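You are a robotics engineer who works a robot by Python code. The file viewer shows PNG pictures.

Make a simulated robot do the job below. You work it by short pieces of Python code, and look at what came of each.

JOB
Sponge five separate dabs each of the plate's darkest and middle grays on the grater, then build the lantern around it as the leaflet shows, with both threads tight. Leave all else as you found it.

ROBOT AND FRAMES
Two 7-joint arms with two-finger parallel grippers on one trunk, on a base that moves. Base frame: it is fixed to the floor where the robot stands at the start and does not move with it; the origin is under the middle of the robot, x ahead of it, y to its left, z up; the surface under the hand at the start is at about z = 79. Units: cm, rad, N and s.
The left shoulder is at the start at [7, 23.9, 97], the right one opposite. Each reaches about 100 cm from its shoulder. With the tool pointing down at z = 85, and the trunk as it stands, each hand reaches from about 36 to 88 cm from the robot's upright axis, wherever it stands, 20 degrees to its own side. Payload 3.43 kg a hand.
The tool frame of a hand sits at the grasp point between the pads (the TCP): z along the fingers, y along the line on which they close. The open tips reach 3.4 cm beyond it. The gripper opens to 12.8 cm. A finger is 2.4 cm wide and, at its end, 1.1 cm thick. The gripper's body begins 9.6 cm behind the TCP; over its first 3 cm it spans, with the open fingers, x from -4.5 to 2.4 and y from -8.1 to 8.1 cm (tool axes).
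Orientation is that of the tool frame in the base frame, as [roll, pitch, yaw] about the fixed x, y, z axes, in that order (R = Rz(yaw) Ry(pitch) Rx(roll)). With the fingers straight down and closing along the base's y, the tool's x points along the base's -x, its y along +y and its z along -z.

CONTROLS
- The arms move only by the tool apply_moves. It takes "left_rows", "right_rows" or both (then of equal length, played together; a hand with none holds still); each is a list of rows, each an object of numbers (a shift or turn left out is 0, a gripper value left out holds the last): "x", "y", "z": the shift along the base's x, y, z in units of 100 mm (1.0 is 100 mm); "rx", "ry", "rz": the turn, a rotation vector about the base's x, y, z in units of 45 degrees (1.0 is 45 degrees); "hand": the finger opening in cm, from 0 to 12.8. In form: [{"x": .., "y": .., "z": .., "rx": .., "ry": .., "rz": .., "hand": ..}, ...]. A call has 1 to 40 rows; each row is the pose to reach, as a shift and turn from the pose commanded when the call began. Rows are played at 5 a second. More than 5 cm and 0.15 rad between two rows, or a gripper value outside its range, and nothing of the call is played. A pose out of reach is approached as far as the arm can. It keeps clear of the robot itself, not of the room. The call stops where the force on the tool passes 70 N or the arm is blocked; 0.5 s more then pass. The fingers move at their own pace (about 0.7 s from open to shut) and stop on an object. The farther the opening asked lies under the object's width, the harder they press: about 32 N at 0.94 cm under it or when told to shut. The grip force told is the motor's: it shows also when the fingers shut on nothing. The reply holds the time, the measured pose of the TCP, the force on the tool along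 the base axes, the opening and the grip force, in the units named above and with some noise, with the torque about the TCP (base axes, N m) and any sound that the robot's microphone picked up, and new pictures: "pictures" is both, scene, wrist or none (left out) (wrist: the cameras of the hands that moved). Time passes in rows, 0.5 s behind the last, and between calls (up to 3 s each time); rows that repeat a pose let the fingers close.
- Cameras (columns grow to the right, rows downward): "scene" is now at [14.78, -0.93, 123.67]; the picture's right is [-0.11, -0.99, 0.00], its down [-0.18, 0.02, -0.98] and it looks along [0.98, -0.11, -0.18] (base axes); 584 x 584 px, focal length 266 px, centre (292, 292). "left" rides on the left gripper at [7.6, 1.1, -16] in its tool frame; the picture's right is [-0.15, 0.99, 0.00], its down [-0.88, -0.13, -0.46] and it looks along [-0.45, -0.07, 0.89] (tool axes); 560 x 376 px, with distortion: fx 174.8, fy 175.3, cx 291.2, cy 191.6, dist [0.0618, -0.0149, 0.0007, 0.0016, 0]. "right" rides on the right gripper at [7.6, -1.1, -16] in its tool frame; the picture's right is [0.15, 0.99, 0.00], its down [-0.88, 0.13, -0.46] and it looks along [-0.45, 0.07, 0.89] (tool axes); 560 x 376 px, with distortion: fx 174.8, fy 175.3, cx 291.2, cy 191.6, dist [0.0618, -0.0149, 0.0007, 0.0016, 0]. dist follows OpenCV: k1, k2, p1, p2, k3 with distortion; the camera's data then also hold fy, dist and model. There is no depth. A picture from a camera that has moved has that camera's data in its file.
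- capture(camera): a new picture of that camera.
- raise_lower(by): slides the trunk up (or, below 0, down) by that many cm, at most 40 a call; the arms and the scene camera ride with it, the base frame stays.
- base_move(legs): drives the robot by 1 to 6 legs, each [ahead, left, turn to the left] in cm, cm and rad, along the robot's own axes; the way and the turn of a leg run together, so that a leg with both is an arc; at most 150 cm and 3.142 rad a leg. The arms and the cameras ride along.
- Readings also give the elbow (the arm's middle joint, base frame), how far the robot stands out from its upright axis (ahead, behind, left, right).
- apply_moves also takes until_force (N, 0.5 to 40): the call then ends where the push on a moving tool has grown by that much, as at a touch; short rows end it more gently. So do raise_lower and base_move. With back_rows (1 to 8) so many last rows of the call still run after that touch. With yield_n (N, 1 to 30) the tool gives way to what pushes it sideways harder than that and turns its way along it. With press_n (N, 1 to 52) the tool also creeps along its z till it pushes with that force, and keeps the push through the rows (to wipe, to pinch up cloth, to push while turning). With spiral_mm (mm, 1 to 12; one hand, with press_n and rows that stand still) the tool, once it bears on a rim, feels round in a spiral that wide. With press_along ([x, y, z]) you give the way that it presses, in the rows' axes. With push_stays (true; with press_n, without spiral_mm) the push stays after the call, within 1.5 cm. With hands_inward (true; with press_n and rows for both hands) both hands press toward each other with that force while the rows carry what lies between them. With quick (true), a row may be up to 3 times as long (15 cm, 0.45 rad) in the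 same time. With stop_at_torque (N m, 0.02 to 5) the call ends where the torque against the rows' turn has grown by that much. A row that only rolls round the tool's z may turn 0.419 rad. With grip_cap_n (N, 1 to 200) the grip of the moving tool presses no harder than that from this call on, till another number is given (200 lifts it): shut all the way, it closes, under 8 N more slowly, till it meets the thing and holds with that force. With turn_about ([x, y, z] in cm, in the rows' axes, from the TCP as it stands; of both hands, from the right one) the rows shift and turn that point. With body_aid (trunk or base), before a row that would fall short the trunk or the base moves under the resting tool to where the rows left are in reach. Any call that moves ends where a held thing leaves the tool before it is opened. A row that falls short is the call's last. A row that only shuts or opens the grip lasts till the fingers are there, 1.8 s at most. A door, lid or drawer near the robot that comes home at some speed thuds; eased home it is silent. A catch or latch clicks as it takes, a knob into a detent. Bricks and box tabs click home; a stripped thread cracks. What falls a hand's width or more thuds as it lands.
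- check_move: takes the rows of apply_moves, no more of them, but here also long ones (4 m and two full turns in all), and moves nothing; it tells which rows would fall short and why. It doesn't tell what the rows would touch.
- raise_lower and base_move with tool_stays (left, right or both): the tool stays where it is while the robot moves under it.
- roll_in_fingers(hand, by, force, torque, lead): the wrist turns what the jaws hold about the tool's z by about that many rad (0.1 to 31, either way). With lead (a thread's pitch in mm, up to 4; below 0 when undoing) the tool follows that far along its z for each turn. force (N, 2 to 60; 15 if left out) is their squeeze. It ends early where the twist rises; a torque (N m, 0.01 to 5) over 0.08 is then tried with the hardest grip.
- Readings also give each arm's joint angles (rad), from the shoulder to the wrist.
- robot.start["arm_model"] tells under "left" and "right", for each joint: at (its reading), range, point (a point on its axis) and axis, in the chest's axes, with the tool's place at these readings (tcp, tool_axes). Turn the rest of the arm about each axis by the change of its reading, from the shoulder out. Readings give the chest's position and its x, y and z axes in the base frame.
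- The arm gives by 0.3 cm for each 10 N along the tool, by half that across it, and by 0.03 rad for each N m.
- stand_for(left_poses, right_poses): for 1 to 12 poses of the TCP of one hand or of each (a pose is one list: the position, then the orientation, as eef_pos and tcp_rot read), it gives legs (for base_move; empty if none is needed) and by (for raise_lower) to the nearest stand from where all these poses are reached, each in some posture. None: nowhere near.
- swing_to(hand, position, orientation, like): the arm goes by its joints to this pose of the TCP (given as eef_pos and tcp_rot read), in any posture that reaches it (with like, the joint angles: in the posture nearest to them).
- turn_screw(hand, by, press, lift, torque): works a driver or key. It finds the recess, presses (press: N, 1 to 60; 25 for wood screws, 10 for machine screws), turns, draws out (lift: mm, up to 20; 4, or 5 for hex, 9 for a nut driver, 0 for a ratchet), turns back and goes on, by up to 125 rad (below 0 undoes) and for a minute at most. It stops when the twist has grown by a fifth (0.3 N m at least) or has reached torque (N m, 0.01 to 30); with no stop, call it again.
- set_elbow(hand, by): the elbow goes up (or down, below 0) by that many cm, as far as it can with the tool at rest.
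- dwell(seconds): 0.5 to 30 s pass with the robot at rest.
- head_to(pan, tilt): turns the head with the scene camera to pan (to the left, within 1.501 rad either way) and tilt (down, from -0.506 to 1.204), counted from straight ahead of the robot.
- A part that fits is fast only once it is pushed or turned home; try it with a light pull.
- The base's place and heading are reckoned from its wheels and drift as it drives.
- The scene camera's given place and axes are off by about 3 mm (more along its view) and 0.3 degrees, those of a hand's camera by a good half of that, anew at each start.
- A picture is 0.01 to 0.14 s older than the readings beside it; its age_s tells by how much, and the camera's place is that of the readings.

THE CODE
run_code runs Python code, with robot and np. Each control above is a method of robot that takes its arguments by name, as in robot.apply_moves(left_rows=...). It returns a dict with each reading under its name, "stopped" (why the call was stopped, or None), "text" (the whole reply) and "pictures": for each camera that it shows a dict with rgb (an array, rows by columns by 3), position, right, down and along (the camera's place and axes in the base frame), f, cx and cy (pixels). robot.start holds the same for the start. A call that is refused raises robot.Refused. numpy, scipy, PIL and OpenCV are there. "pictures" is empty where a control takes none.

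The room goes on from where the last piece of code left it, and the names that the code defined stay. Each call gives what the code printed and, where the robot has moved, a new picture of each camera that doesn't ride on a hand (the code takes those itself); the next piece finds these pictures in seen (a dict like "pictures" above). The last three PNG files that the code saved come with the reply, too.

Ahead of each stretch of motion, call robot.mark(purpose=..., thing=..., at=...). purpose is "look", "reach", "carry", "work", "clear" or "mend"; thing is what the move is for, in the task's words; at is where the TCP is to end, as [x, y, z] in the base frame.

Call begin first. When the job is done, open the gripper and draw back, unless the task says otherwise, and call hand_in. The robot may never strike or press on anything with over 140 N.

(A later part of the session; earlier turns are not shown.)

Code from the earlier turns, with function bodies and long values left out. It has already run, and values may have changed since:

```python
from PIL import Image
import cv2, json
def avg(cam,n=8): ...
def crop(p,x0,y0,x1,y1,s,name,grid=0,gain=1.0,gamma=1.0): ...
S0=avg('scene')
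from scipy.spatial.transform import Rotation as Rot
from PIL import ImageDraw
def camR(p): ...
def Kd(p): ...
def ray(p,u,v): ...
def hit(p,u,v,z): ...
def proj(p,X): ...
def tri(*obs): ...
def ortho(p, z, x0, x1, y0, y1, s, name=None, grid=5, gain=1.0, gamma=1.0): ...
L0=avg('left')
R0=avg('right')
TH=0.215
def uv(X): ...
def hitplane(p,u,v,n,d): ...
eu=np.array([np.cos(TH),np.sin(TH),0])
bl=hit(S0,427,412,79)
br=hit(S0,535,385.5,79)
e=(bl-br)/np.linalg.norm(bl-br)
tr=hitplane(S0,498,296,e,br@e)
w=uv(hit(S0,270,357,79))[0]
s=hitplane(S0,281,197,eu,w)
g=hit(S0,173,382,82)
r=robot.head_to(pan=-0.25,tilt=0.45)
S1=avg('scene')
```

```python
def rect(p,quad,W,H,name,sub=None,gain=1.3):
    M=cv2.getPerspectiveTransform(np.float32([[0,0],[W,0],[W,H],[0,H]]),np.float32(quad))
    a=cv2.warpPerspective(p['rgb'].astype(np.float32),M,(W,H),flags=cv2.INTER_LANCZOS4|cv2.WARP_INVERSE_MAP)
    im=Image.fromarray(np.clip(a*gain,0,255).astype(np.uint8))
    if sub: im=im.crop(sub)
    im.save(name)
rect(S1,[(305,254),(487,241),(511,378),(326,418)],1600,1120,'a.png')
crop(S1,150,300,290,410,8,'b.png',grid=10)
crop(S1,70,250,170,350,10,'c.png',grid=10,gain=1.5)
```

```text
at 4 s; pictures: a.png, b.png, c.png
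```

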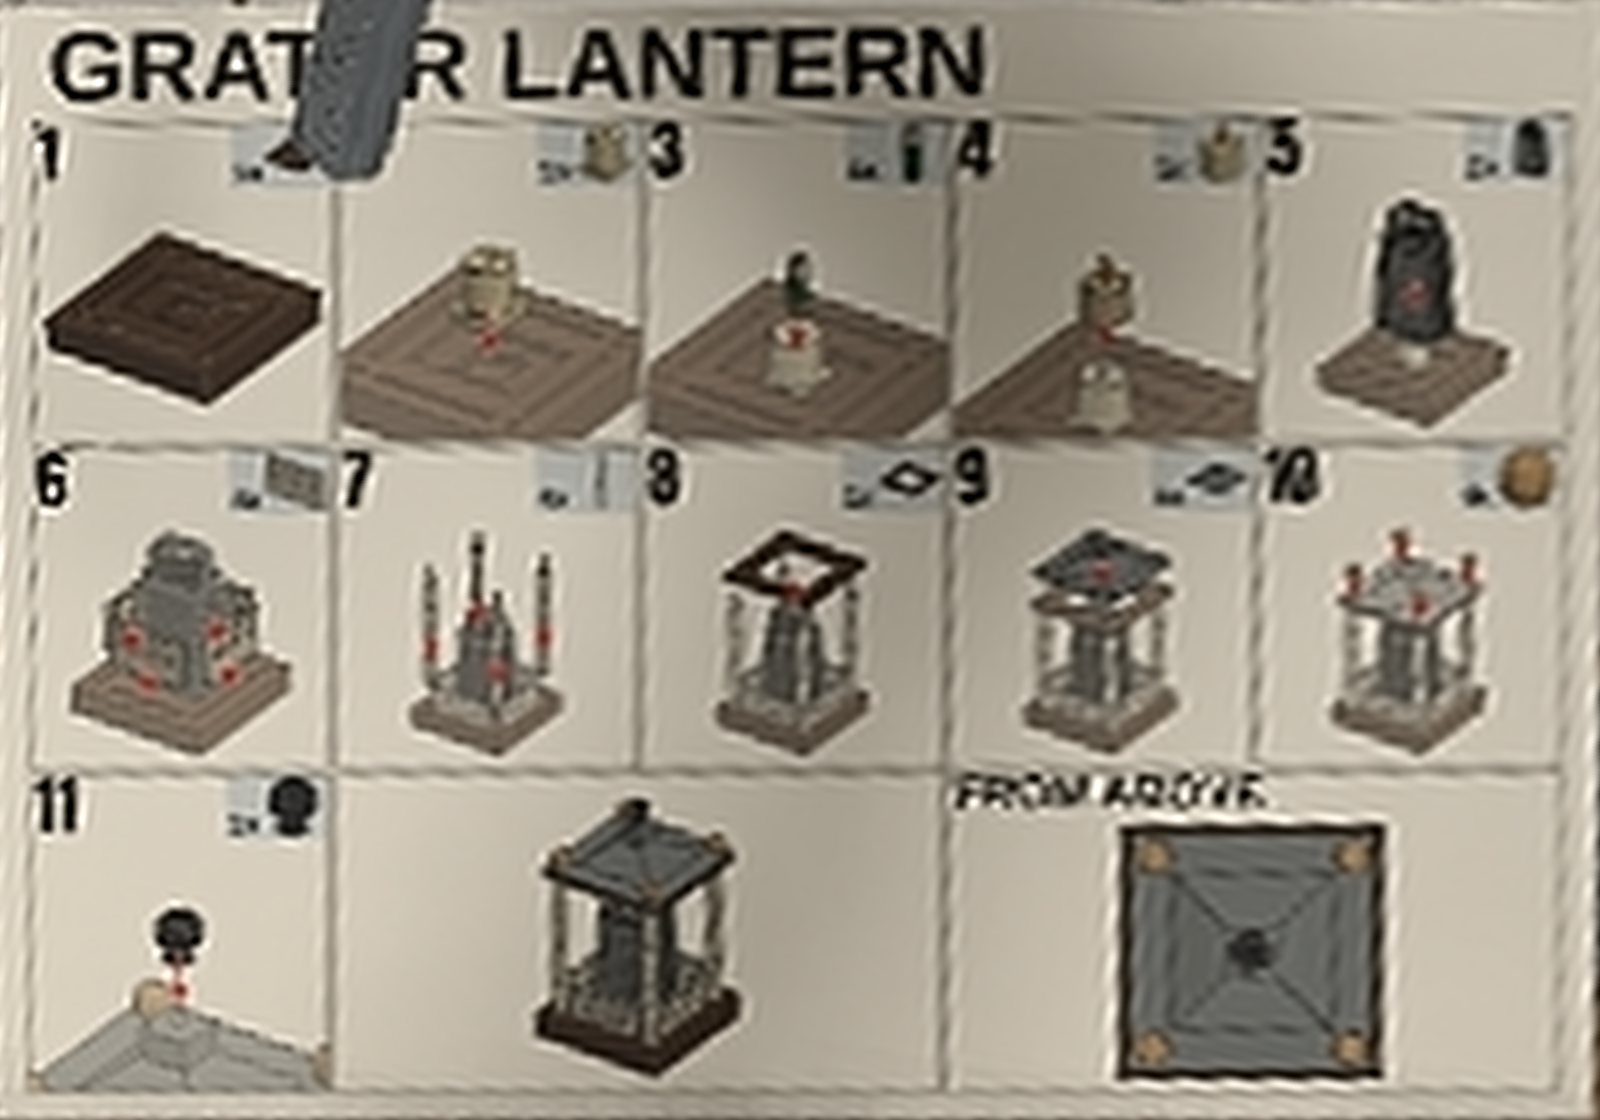

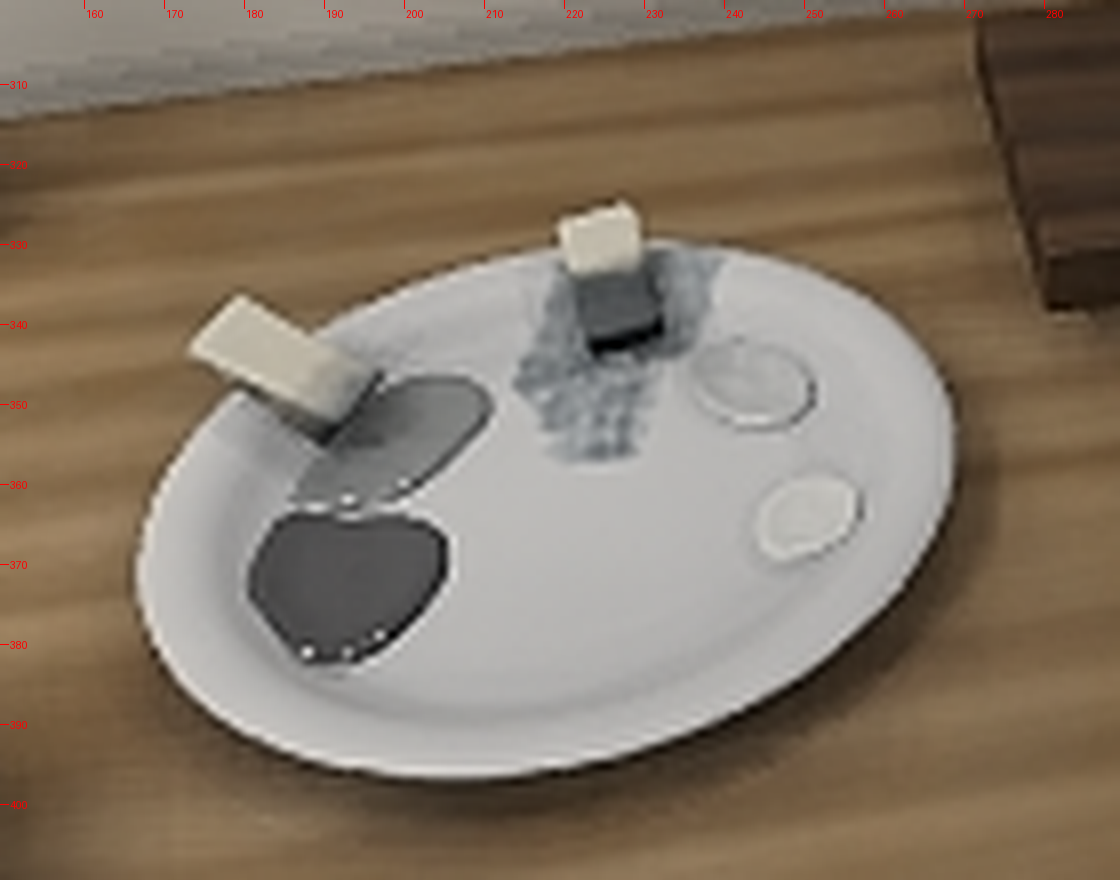

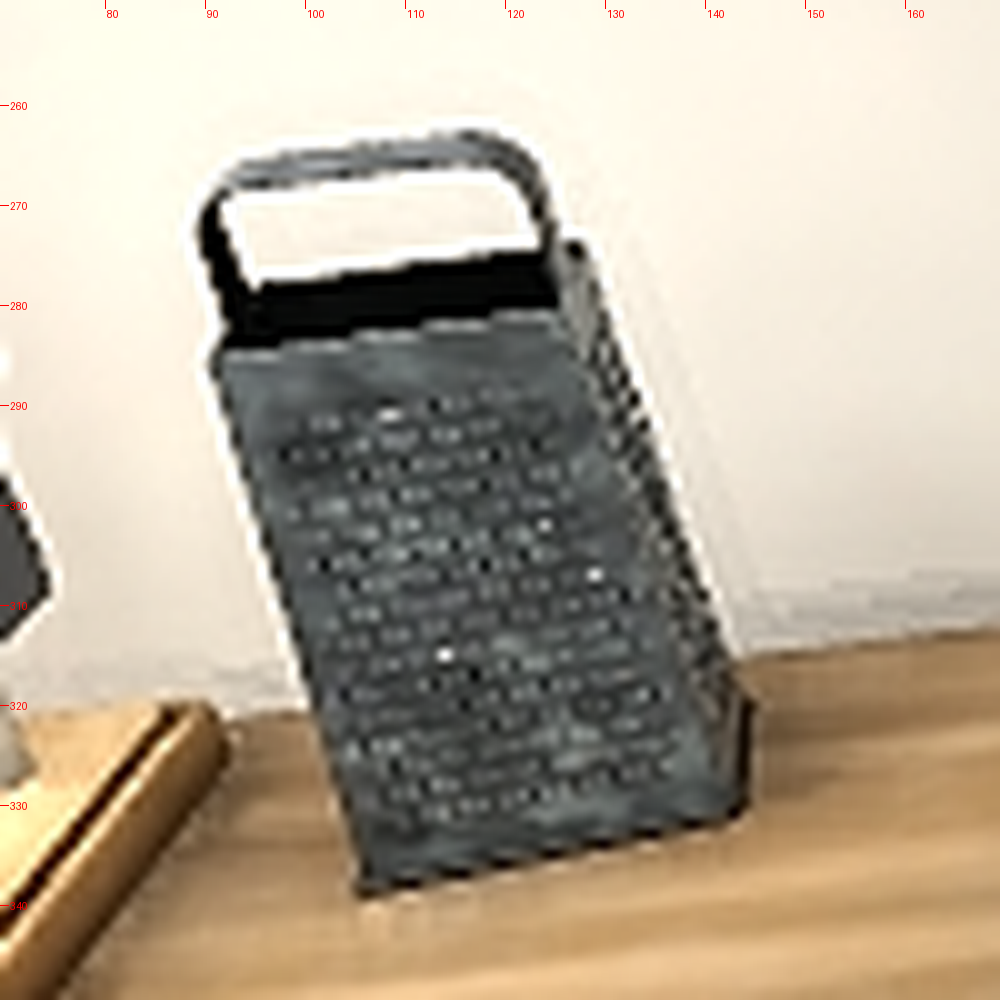

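```python
TH=0.211
Q=Rot.from_euler('z',TH).as_matrix()
def toW(p):
    p=dict(p)
    for k in ['position','right','down','along']: p[k]=Q.T@np.array(p[k],float)
    return p
def cap(cam,n=6): return toW(avg(cam,n))
S0w,L0w,R0w,S1w=toW(S0),toW(L0),toW(R0),toW(S1)
L1=cap('left'); R1=cap('right')
ortho(S1w,80,50,115,-65,5,15,'a.png',grid=5)
crop(L1,0,0,560,376,2.4,'b.png',grid=20)
crop(R1,0,0,560,376,2.4,'c.png',grid=20)
print(S1w['position'],L1['position'],R1['position'])
```

```text
[ 32.64  -43.849 121.16 ] [ 75.381  -6.543 116.39 ] [ 61.182 -56.221 124.93 ]
at 4 s; pictures: a.png, b.png, c.png
```

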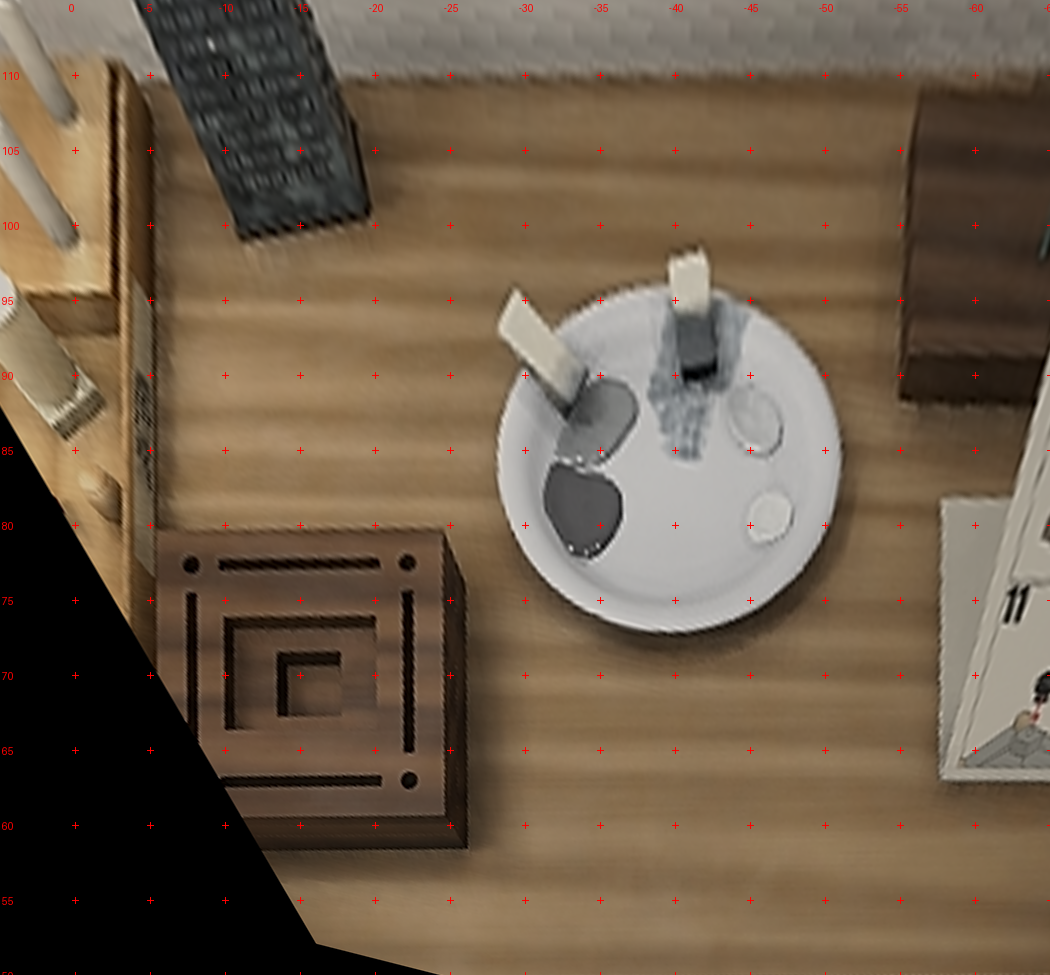

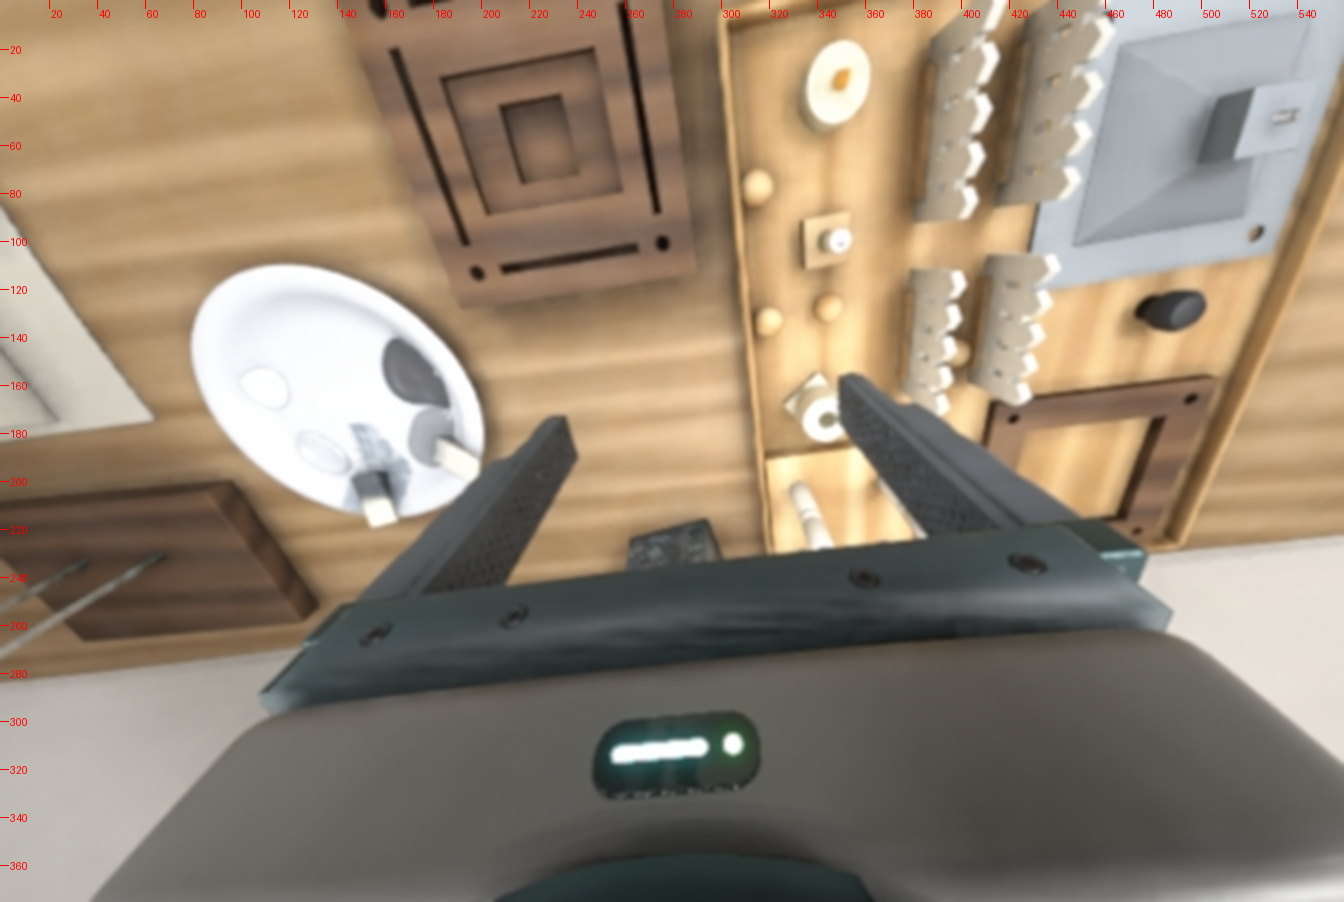

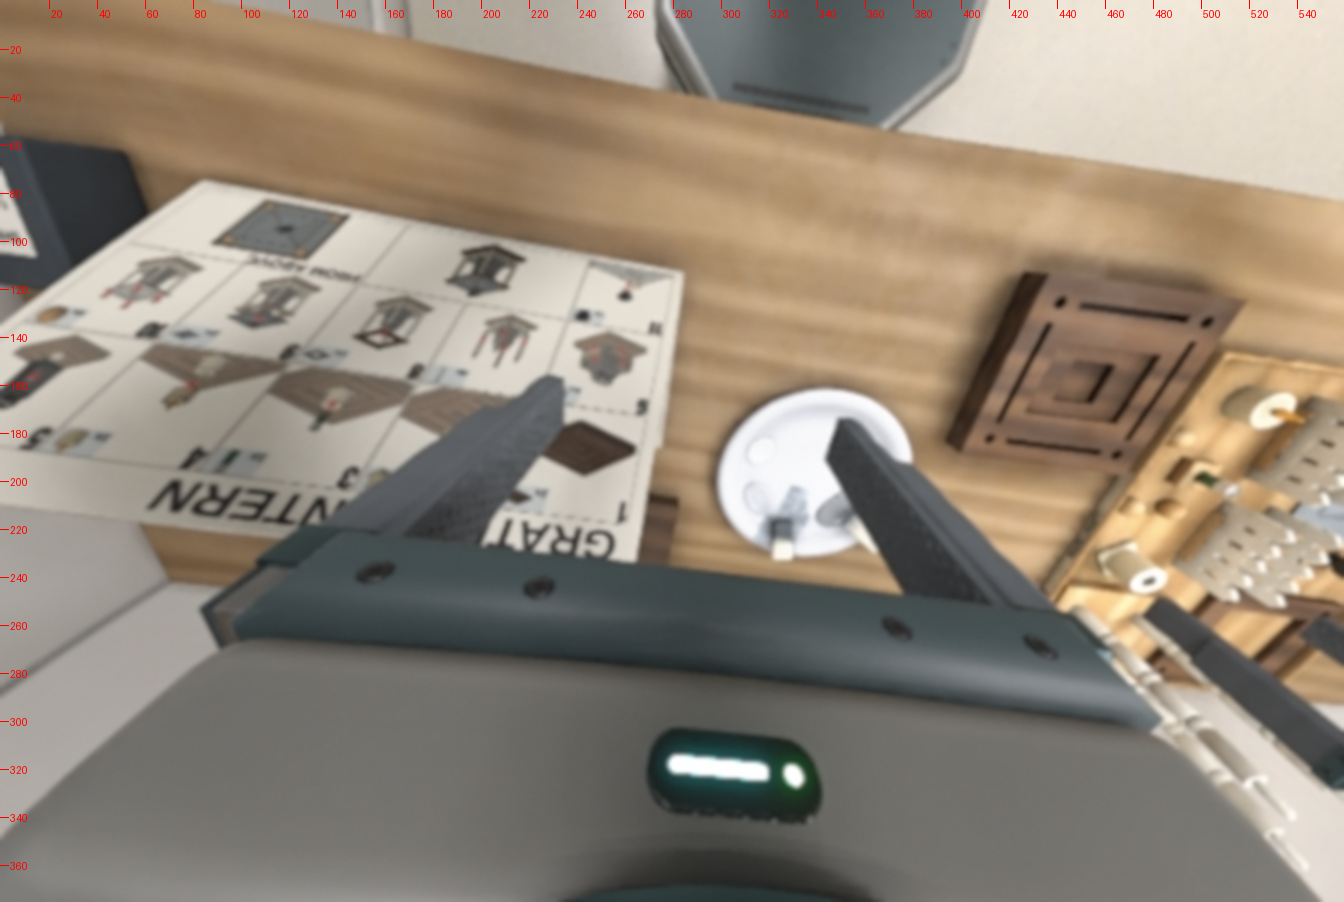

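```python
def view(p,x0,y0,x1,y1,s,grid=10,gain=1.0,gamma=1.0,segs=(),pts=(),col=(0,255,0)):
    a=np.clip(255*(np.clip(p['rgb'].astype(np.float32)/255*gain,0,1))**gamma,0,255).astype(np.uint8)
    im=Image.fromarray(a).crop((x0,y0,x1,y1)).resize((int((x1-x0)*s),int((y1-y0)*s)),Image.BICUBIC)
    d=ImageDraw.Draw(im)
    if grid:
        for x in range((x0//grid+1)*grid,x1,grid):
            X=(x-x0+0.5)*s; d.line([(X,0),(X,8)],fill=(255,0,0)); d.text((X+2,8),str(x),fill=(255,0,0))
        for y in range((y0//grid+1)*grid,y1,grid):
            Y=(y-y0+0.5)*s; d.line([(0,Y),(8,Y)],fill=(255,0,0)); d.text((10,Y-5),str(y),fill=(255,0,0))
    T=lambda X:(proj(p,np.array(X,float))-[x0-.5,y0-.5])*s
    for sg in segs:
        q=T(sg)
        if np.abs(q).max()<2e4: d.line([tuple(t) for t in q],fill=col,width=1)
    for X in pts:
        q=T(X); d.line([(q[0]-4,q[1]),(q[0]+4,q[1])],fill=(255,0,255)); d.line([(q[0],q[1]-4),(q[0],q[1]+4)],fill=(255,0,255))
    return im
def at(p,X,rad,size=500,**kw):
    X=np.array(X,float); q=proj(p,X); dist=np.linalg.norm(X-p['position'])
    R=camR(p); n=(X-p['position'])/dist; a=np.cross(n,R[:,1]); a/=np.linalg.norm(a); b=np.cross(n,a)
    h=int(np.ceil(max(np.linalg.norm(proj(p,X+rad*a)-q),np.linalg.norm(proj(p,X+rad*b)-q))))
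    x,y=int(round(q[0])),int(round(q[1]))
    kw.setdefault('grid',5 if h<25 else 10 if h<70 else 20)
    return view(p,x-h,y-h,x+h,y+h,size/(2*h),**kw)
def sheet(ims,name,cols=None):
    cols=cols or len(ims); w=max(i.width for i in ims); h=max(i.height for i in ims)
    o=Image.new('RGB',(w*cols,h*((len(ims)+cols-1)//cols)))
    for k,i in enumerate(ims): o.paste(i,((k%cols)*w,(k//cols)*h))
    o.save(name)
sheet([at(p,[91,-36,81],9,700) for p in (S1w,L1,R1,S0w)],'a.png',2)
for nm,o in dict(h1=[(S1w,131,396.5),(L1,198.3,113.3),(R1,411.5,182.3)],h2=[(S1w,42.5,409.5),(L1,275.5,100.8),(R1,465,188)]).items(): print(nm,tri(*o))
sheet([at(p,[70,-16,82],13,700,gain=1.4) for p in (S1w,L1,R1,S0w)],'b.png',2)
```

```text
h1 (array([ 75.1  , -23.156,  82.09 ]), [array([-2.8, -1.4]), array([-0.1,  1. ]), array([-1.8, -1.7])])
h2 (array([74.966, -9.365, 82.412]), [array([-2.7,  0.1]), array([-0.7,  0.6]), array([-1.3, -0.3])])
at 4 s; pictures: a.png, b.png
```

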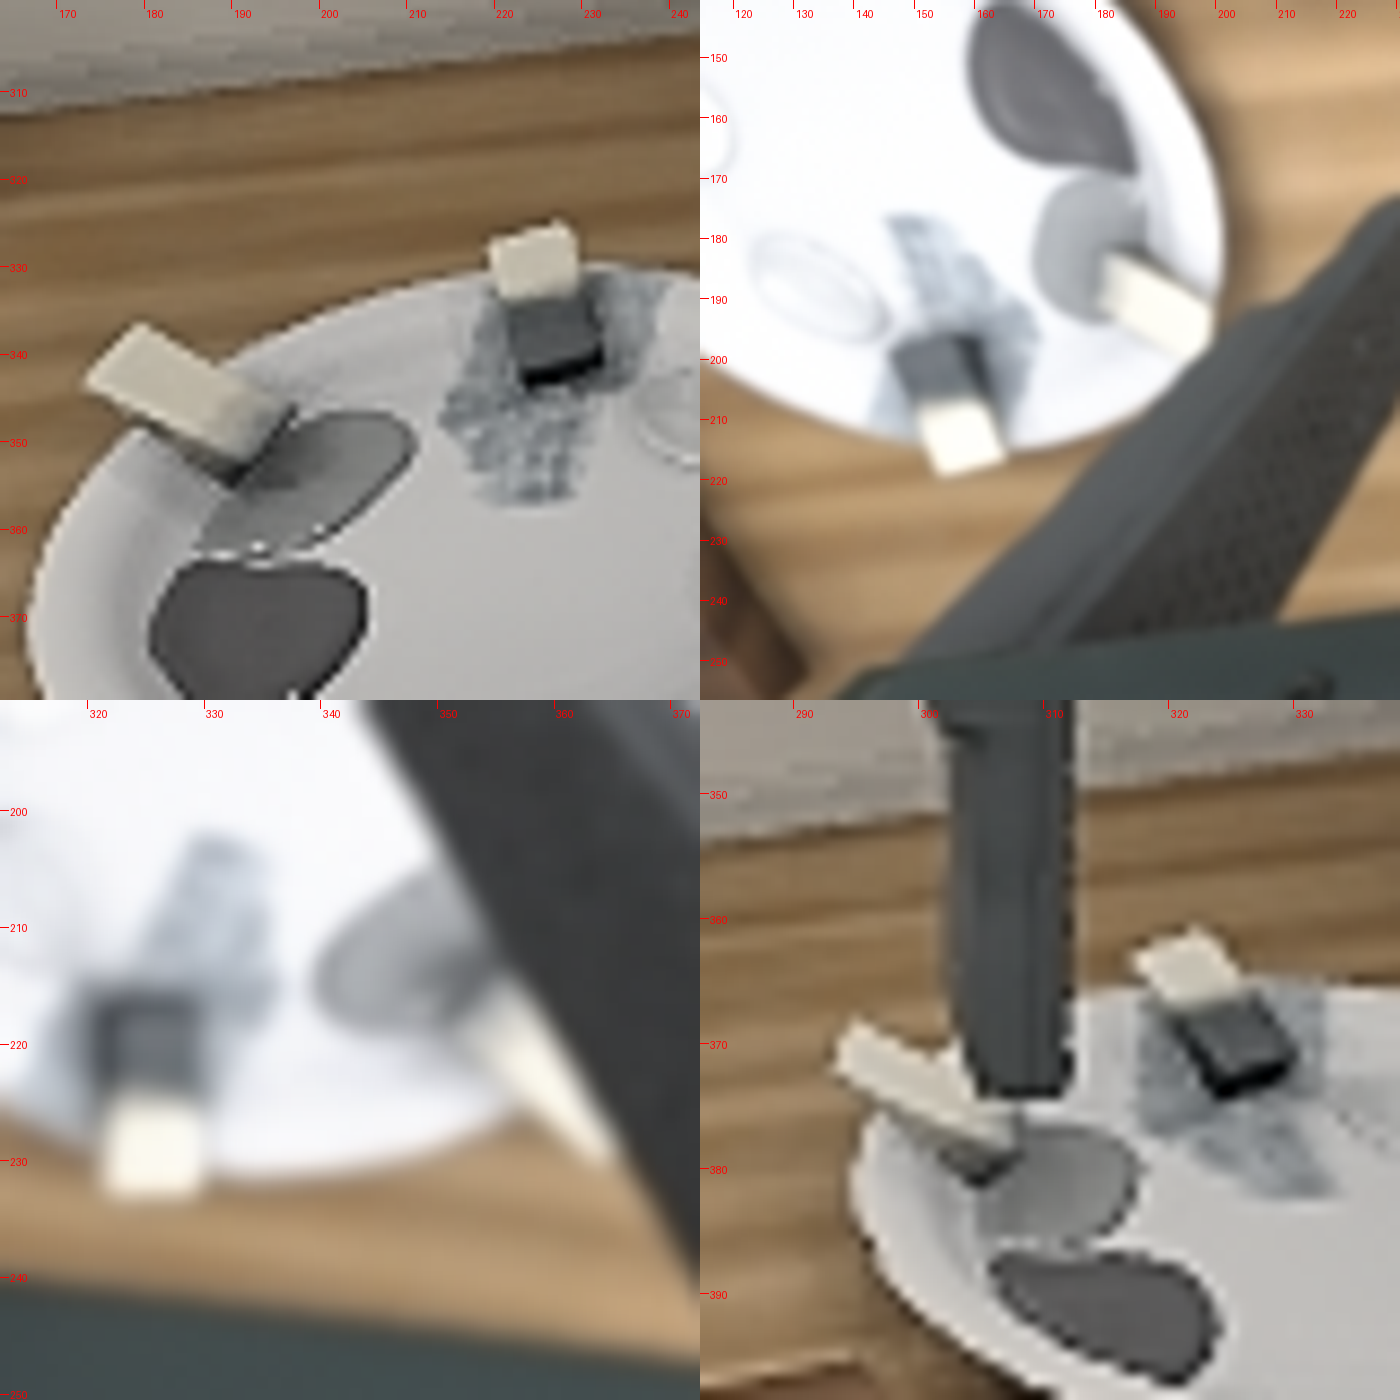

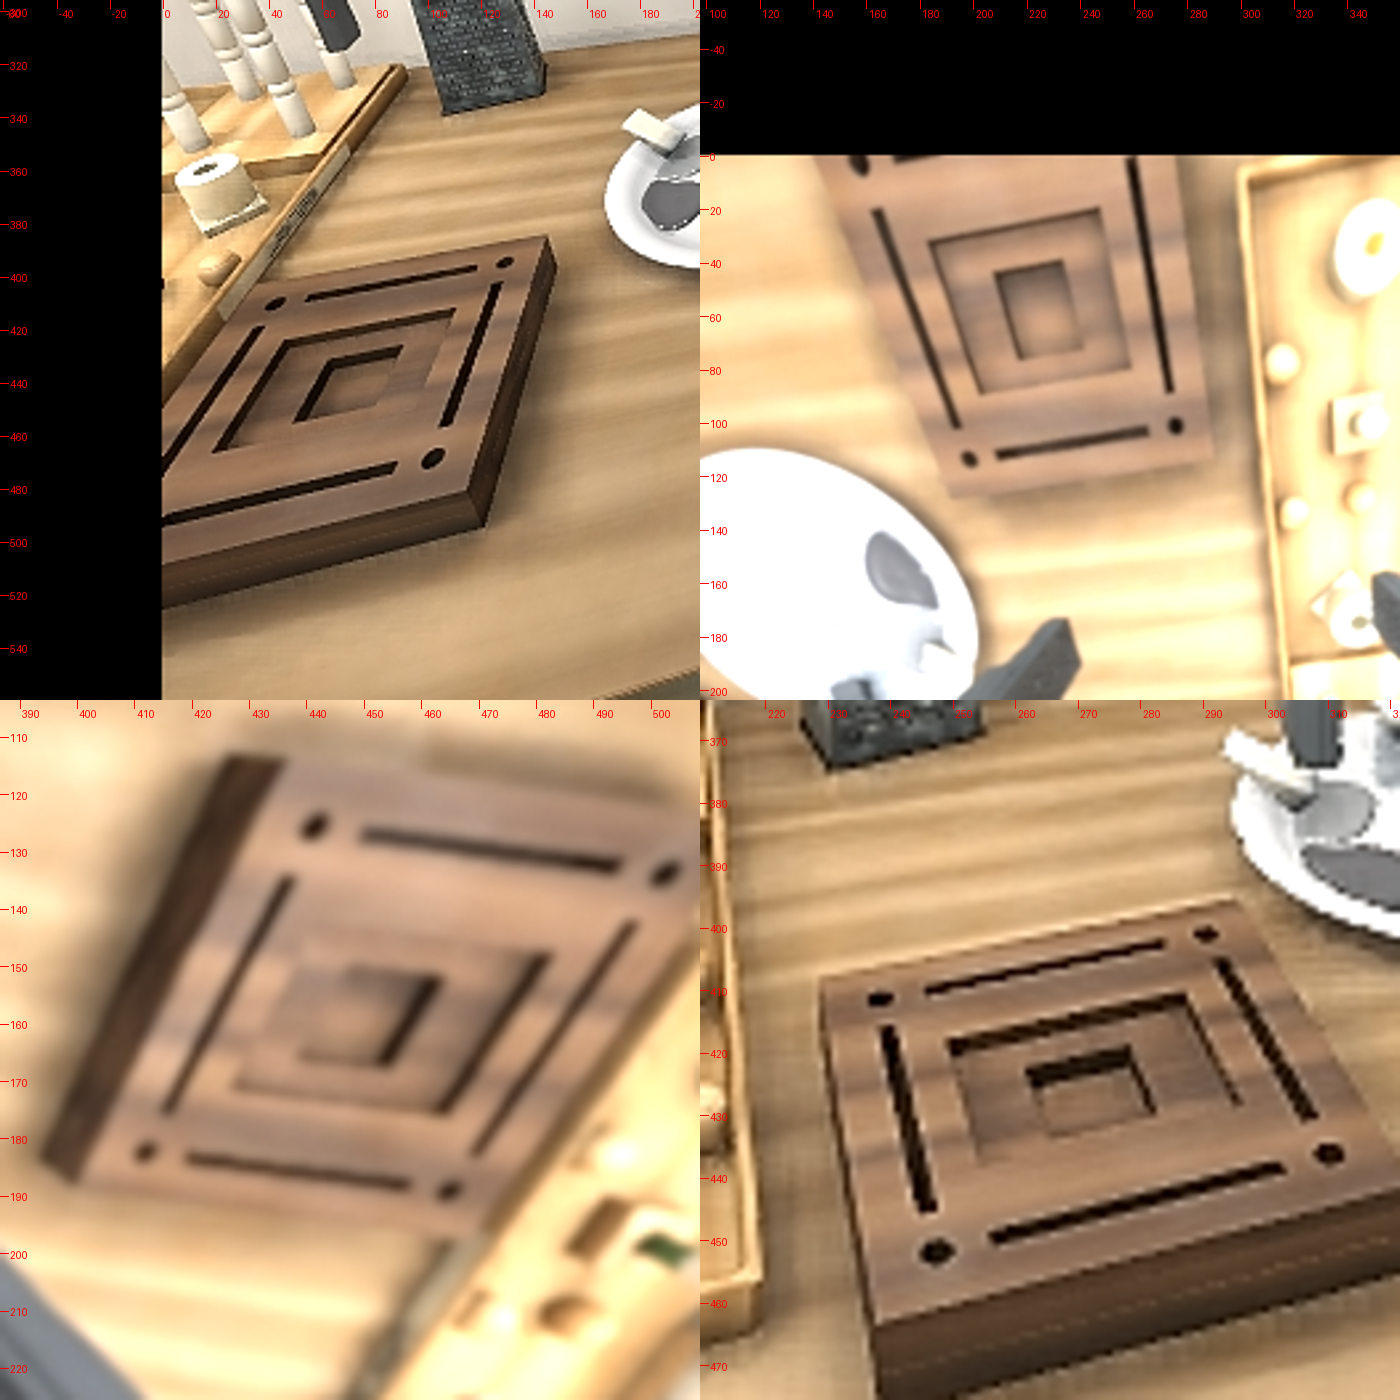

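```python
def blob(p,u,v,r=4,dark=True):
    g=p['rgb'].astype(float).mean(2)
    for _ in range(4):
        x,y=int(round(u)),int(round(v)); w=g[y-r:y+r+1,x-r:x+r+1]
        if not dark: w=-w
        bg=np.median(np.r_[w[0],w[-1],w[:,0],w[:,-1]]); m=np.clip((bg+w.min())/2+0.15*(bg-w.min())-w,0,None)
        yy,xx=np.mgrid[y-r:y+r+1,x-r:x+r+1]; u,v=(m*xx).sum()/m.sum(),(m*yy).sum()/m.sum()
    return u,v
H={'FR':[(S1w,129,394.3),(L1,198.3,113.3),(R1,411.8,182.3),(S0w,290.3,400.7)],
   'FL':[(S1w,42,409.7),(L1,275.5,100.8),(R1,464.7,189),(S0w,238.3,411.3)],
   'NR':[(S1w,101.7,468),(R1,441.3,125.6),(S0w,310,436.3)],
   'NL':[(R1,502.3,133.7),(S0w,247.3,451.7)]}
for k,o in H.items():
    o=[(p,*blob(p,u,v,5)) for p,u,v in o]; H[k]=o
    print(k,tri(*o), tri(*o[:-1]) if len(o)>2 else '')
print('B tailL',tri((S1w,219.4,326.9),(L1,165.5,216.6),(R1,329.9,233.1)))
print('B tailR',tri((S1w,228.4,324.6),(L1,154.2,219.6),(R1,321.5,233.1)))
print('B tipL',tri((S1w,222.9,341.8),(L1,157.9,197)))
print('B tipR',tri((S1w,232.4,339.3),(L1,146,198.6)))
print('A tail near',tri((S1w,173,342.7),(S0w,293.4,371.7)))
print('A tail far',tri((S1w,179.5,336.4),(S0w,295,367.9)))
print('A tip near',tri((S1w,190.7,352.6),(L1,183.5,182.5)))
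print('A tip far',tri((S1w,197.2,345.8),(L1,180.5,191)))
print('gr FL',tri((S1w,105.2,338.8),(L1,294.5,215.7),(S0w,230.5,374.3)))
print('gr FR',tri((S1w,143,331),(L1,261.3,223.7),(S0w,254.7,368.7)))
for nm,a,b in [('topFL',(91.2,284.3),(229.3,331)),('topFR',(125.5,280.3),(250.7,327.7)),('hL',(91,267),(228.3,319)),('hR',(121,263.5),(247,316.3)),('botBR',(144.7,319.5),None)]:
    print(nm,tri((S1w,*a),(S0w,*b)) if b else hit(S1w,*a,78.8))
```

```text
FR (array([ 74.852, -23.347,  82.081]), [array([0.1, 1.3]), array([-1.8, -0.5]), array([-2.6, -2.7]), array([-3.6, -3.1])]) (array([ 75.111, -23.015,  82.392]), [array([-2. , -0.6]), array([-0.2,  1. ]), array([-1.1, -1.1])])
FL (array([74.886, -9.542, 82.126]), [array([-0.9,  0.6]), array([-1.8,  0.1]), array([-2.7, -2.2]), array([-2.8, -2.5])]) (array([75.058, -9.301, 82.356]), [array([-2.5, -0.9]), array([-0.3,  1. ]), array([-1.4, -1.1])])
NR (array([ 61.266, -23.446,  82.647]), [array([-1. , -1.5]), array([-1.6, -1.9]), array([-1.2, -0.8])]) (array([ 61.485, -23.112,  82.35 ]), [array([-2.4, -1.2]), array([-1.7, -0.8])])
NL (array([61.257, -9.852, 82.764]), [array([-1.5, -1.7]), array([-1.5, -1.9])]) 
B tailL (array([ 95.182, -39.388,  81.738]), [array([-1.5, -0.1]), array([-0.6,  0.9]), array([-1., -1.])])
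B tailR (array([ 95.395, -41.924,  81.99 ]), [array([-0.9, -0.3]), array([-0.2,  0.7]), array([-0.6, -1. ])])
B tipL (array([ 90.749, -40.343,  79.729]), [array([-0.2,  0.4]), array([-0.3,  0.4])])
B tipR (array([ 90.585, -42.759,  80.171]), [array([-0.2,  0.5]), array([-0.4,  0.5])])
A tail near (array([ 89.019, -29.234,  82.895]), [array([-0. , -0.1]), array([0. , 0.1])])
A tail far (array([ 91.061, -30.47 ,  83.053]), [array([-0. , -0.1]), array([0. , 0.1])])
A tip near (array([ 87.928, -32.816,  80.023]), [array([-0.1,  0.2]), array([-0.1,  0.2])])
A tip far (array([ 89.781, -34.202,  80.323]), [array([-0.2,  0.4]), array([-0.4,  0.4])])
gr FL (array([101.134, -10.004,  78.95 ]), [array([ 0. , -0.3]), array([-1.9,  0.1]), array([-1.4,  0.4])])
gr FR (array([102.488, -18.864,  78.967]), [array([-0.1, -0. ]), array([-1.1,  0.5]), array([-0.7,  0.5])])
topFL (array([102.114, -10.811,  94.249]), [array([-0., -0.]), array([0., 0.])])
topFR (array([102.848, -18.184,  94.328]), [array([-0.1, -0.4]), array([0. , 0.3])])
hL (array([104.715, -10.852,  97.755]), [array([0. , 0.2]), array([-0. , -0.1])])
hR (array([105.354, -17.379,  97.923]), [array([-0., -0.]), array([0., 0.])])
botBR [109.194 -17.841  78.8  ]
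at 4 s; pictures: none, as the robot has not moved
```

```python
from scipy.spatial.transform import Slerp
from scipy.ndimage import gaussian_filter1d
rad=np.radians
def Rz(d): return Rot.from_euler('z',d,degrees=True).as_matrix()
def Ry(d): return Rot.from_euler('y',d,degrees=True).as_matrix()
def Rx(d): return Rot.from_euler('x',d,degrees=True).as_matrix()
DOWN=np.diag([-1.,1,-1])
def tool(head=0,tilt=0,roll=0):
    # tool points down, tilted toward heading by tilt; roll 0: camera on the side opposite to heading
    return Rz(head)@Ry(-tilt)@DOWN@Rz(roll)
LAST={}
def upd(r):
    global LAST
    if 'left_eef_pos' in r: LAST=r
    return r
def pose(h,r=None):
    r=r or LAST
    return Q.T@np.array(r[h+'_eef_pos']),Q.T@Rot.from_euler('xyz',r[h+'_tcp_rot']).as_matrix()
def force(h,r=None): return Q.T@np.array((r or LAST)[h+'_wrist_force'])
def moment(h,r=None): return Q.T@np.array((r or LAST)[h+'_moment'])
def rep(r,hs=('left','right')):
    for h in ([hs] if isinstance(hs,str) else hs):
        p,R=pose(h,r)
        print(h,'t',r['clock'],'p',p.round(2),'z',R[:,2].round(3),'xhead %.1f'%np.degrees(np.arctan2(-R[1,0],-R[0,0])),'F',force(h,r).round(1),'M',moment(h,r).round(2),'w',r[h+'_width'],'g',r[h+'_grip_force'],'elb',(Q.T@np.array(r[h+'_elbow'])).round(0),'q',np.round(r[h+'_joint angles'],2))
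    known=('clock','left_','right_','trunk','robot x','stands','chest','head pan')
    ex=[l for l in r['text'].split('\n') if not l.startswith(known)]
    if r['stopped'] or ex: print('  stopped:',r['stopped'],ex)
def mark(purpose,thing,p): robot.mark(purpose=purpose,thing=thing,at=[round(float(t),2) for t in Q@np.array(p,float)])
def plan(p0,R0,w0,wps,step=3.5,astep=0.13,blend=2.0,n=None,ease=True):
    # wps: (pos,R,width); None keeps the last
    P=[np.array(p0,float)];Rs=[R0];Ws=[w0]
    for w in wps:
        w=list(w)+[None]*(3-len(w))
        P.append(P[-1] if w[0] is None else np.array(w[0],float)); Rs.append(Rs[-1] if w[1] is None else w[1]); Ws.append(Ws[-1] if w[2] is None else w[2])
    P=np.array(P); RR=Rot.from_matrix(np.array(Rs))
    L=np.maximum(np.maximum(np.linalg.norm(np.diff(P,axis=0),axis=1),(RR[1:]*RR[:-1].inv()).magnitude()*step/astep),1e-3)
    s=np.r_[0,np.cumsum(L)]; N=600; t=np.linspace(0,s[-1],N)
    D=np.stack([np.interp(t,s,P[:,k]) for k in range(3)],1); q=Slerp(s,RR)(np.clip(t,0,s[-1])).as_quat()
    for i in range(1,N):
        if q[i]@q[i-1]<0: q[i]*=-1
    A=np.c_[D,q]
    if blend>0 and len(wps)>1:
        sg=min(blend/(s[-1]/N),N/8); ext=np.r_[2*A[0]-A[:0:-1],A,2*A[-1]-A[-2::-1]]
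        A=gaussian_filter1d(ext,sg,axis=0)[N-1:2*N-1]
    nn=n or max(1,int(np.ceil(s[-1]/step))+(2 if ease and s[-1]>step else 0))
    wt=np.ones(nn)
    if ease and nn>=4: wt[0]=.45; wt[1]=.85; wt[-2]=.7; wt[-1]=.3
    f=np.cumsum(wt)/wt.sum()*s[-1]
    out=[]
    for x in f:
        a=np.array([np.interp(x,t,A[:,k]) for k in range(7)])
        out.append((a[:3],Rot.from_quat(a[3:]/np.linalg.norm(a[3:])).as_matrix(),float(np.interp(x,s,Ws))))
    return out
def torows(tr,p0,R0,hand=True):
    rows=[]
    for p,R,w in tr:
        d=Q@(p-p0)/10; v=Q@Rot.from_matrix(R@R0.T).as_rotvec()/(np.pi/4)
        row=dict(x=float(d[0]),y=float(d[1]),z=float(d[2]),rx=float(v[0]),ry=float(v[1]),rz=float(v[2]))
        if hand: row['hand']=float(np.clip(w,0,12.8))
        rows.append(row)
    return rows
WID={'left':12.8,'right':12.8}
def mk(h,wps,n=None,**kw):
    p0,R0=pose(h); hw=any(len(w)>2 and w[2] is not None for w in wps)
    w0=LAST[h+'_width'] if hw else WID[h]
    return torows(plan(p0,R0,w0,wps,n=n,**kw),p0,R0,hw)
def build(left=None,right=None,**kw):
    a={h:w for h,w in (('left',left),('right',right)) if w}
    rows={h:mk(h,w,**kw) for h,w in a.items()}
    if len(rows)==2 and 'n' not in kw:
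        n=max(len(x) for x in rows.values()); rows={h:mk(h,w,n=n,**kw) for h,w in a.items()}
    return {h+'_rows':x for h,x in rows.items()}
PK=('step','astep','blend','n','ease')
def go(left=None,right=None,hold=0,quiet=False,**kw):
    b=build(left,right,**{k:kw.pop(k) for k in PK if k in kw})
    for k in b: b[k]=b[k]+[b[k][-1]]*hold
    r=upd(robot.apply_moves(**b,**kw))
    for k in b:
        if 'hand' in b[k][-1]: WID[k[:-5]]=b[k][-1]['hand']
    if not quiet: rep(r,[k[:-5] for k in b])
    return r
def chk(left=None,right=None,**kw):
    b=build(left,right,**kw); print('rows',[len(x) for x in b.values()], robot.check_move(**b)['text'])
def grip(h,w,**kw):
    r=upd(robot.apply_moves(**{h+'_rows':[{'hand':w}]},**kw)); WID[h]=w; rep(r,h); return r
VIEWS=[]
def cap(cam,n=6):
    rs=[robot.capture(camera=cam) for _ in range(n)]
    ps=[r['pictures'][cam] for r in rs]
    p=dict(ps[-1]); p['rgb']=np.mean([q['rgb'].astype(np.float32) for q in ps],0)
    for k in ['position','right','down','along']: p[k]=np.mean([q[k] for q in ps],0)
    p=toW(p); p['cam']=cam; p['stand']=STAND
    if 'left_eef_pos' in rs[-1]:
        for h in ('left','right'):
            pp=[pose(h,r) for r in rs]
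            p[h+'_pose']=(np.mean([a for a,b in pp],0),Rot.from_matrix([b for a,b in pp]).mean().as_matrix()); p[h+'_w']=np.mean([r[h+'_width'] for r in rs])
    return p
STAND=1
print(robot.capture(camera='left')['text'])
upd(r)
mark('reach','grater',[83,-7.8,100.4])
r=upd(robot.raise_lower(by=14,tool_stays='both')); rep(r); print(r['chest position'])
GC=np.array([105.15,-13.95]); GH=8.2
RG=tool(GH,25); dG=RG[:,2]
PG=np.r_[GC+0.5*np.array([np.cos(rad(GH)),np.sin(rad(GH))]),95.3]-3.4*dG
print(PG)
chk(left=[(PG-7*dG,RG,10.5),(PG,RG),(PG+[0,0,2],RG),([86,-15.5,100],tool(-110,25))])
```

```text
taken
left t 6.9 p [ 83.03  -7.76 100.33] z [-0.001  0.001 -1.   ] xhead 0.2 F [ 0.3 -0.2  0.3] M [ 0.01 -0.03  0.  ] w 12.8 g 0.1 elb [ 56.  12. 116.] q [ 1.73  0.83 -1.45  1.54  1.67 -1.8   0.74]
right t 6.9 p [ 68.67 -55.05 108.77] z [-0.002 -0.002 -1.   ] xhead 0.0 F [-0.4 -0.1  0.9] M [-0.   -0.01  0.03] w 12.8 g 0.1 elb [ 60. -87. 123.] q [ 1.89  0.59 -1.37  1.93 -1.18  1.82 -1.72]
[26.93, -36.67, 110.7]
[104.223 -14.084  98.381]
rows [27] every row is in reach
at 7 s; pictures: scene
```

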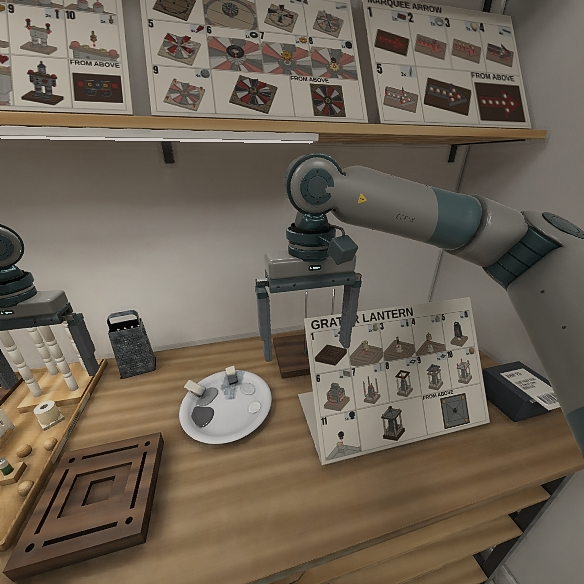

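```python
def cap(cam,n=6):
    ps=[robot.capture(camera=cam)['pictures'][cam] for _ in range(n)]
    p=dict(ps[-1]); p['rgb']=np.mean([q['rgb'].astype(np.float32) for q in ps],0)
    for k in ['position','right','down','along']: p[k]=np.mean([q[k] for q in ps],0)
    p=toW(p); p['cam']=cam; p['stand']=STAND
    for h in ('left','right'): p[h+'_pose']=pose(h); p[h+'_w']=LAST[h+'_width']
    return p
S2=cap('scene')
RB=tool(-169,10); PB0=np.array([96.3,-40.5,90.5])
lw=[([90,-13.5,103],tool(4,14),11),(PG-6*dG,RG,10.5)]
rw=[([77,-44,106],tool(-55,0),9),([90,-41,99],tool(-130,5),6),(PB0,RB,5)]
chk(left=lw,right=rw)
chk(right=rw+[([95.1,-40.7,84],RB)])
```

```text
rows [25, 25] right hand would fall short: row 23, 24, 25 (row 23: the arm is stretched; short by 1.7 cm and 0.105 rad; no clear posture reaches the last pose from here; it does with the base 10.0 cm ahead and 0.0 to the left; it does with the tool turned by [0.489, -0.192, -0.07] rad about the base axes; with body_aid the robot looks for a place from which the rows are in reach)
rows [27] right hand would fall short: row 23, 24, 25, 26, 27 (row 23: the arm is stretched; short by 1.6 cm and 0.105 rad; no clear posture reaches the last pose from here; it does with the base 10.0 cm ahead and 0.0 to the left; it does with the tool turned by [0.489, -0.192, -0.07] rad about the base axes; with body_aid the robot looks for a place from which the rows are in reach)
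at 7 s; pictures: scene
```

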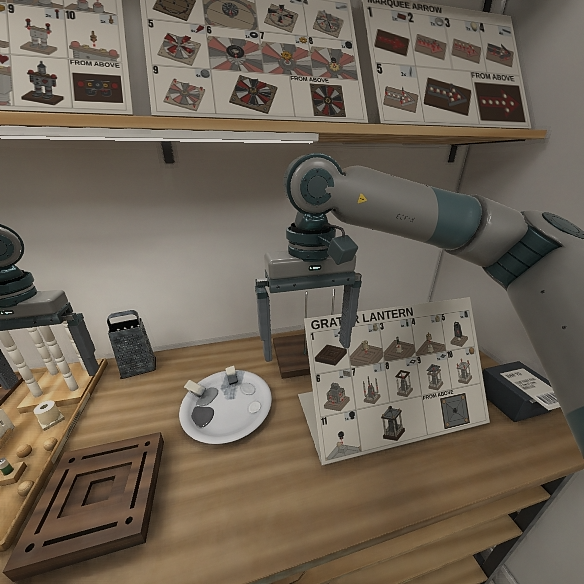

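```python
mark('reach','grater and sponge',[83,14.2,100.3])
r=upd(robot.base_move(legs=[[0,22,0]])); rep(r); print(r['robot x, y, heading'],Q.T@np.array(r['chest position']))
r=upd(robot.head_to(pan=0.12,tilt=0.62))
STAND=2
S3=cap('scene'); L3=cap('left'); R3=cap('right')
crop(L3,0,0,560,376,2.4,'a.png',grid=20)
crop(R3,0,0,560,376,2.4,'b.png',grid=20)
crop(S3,0,100,584,500,2.6,'c.png',grid=20,gain=1.2)
```

```text
left t 9.0 p [ 82.84  14.6  100.37] z [-0.003 -0.001 -1.   ] xhead 0.1 F [ 1.1  0.1 -0.1] M [-0.03 -0.03  0.01] w 12.8 g 0.0 elb [ 56.  34. 116.] q [ 1.73  0.83 -1.45  1.54  1.67 -1.8   0.73]
right t 9.0 p [ 68.65 -32.72 108.92] z [-0.002 -0.002 -1.   ] xhead 0.1 F [-0.6 -0.9  0.4] M [-0.01 -0.01 -0.03] w 12.8 g 0.1 elb [ 61. -64. 123.] q [ 1.89  0.59 -1.37  1.93 -1.18  1.82 -1.72]
[21.97, -15.19, 0.214] [ 18.652 -19.345 110.7  ]
at 10 s; pictures: scene, a.png, b.png, c.png
```

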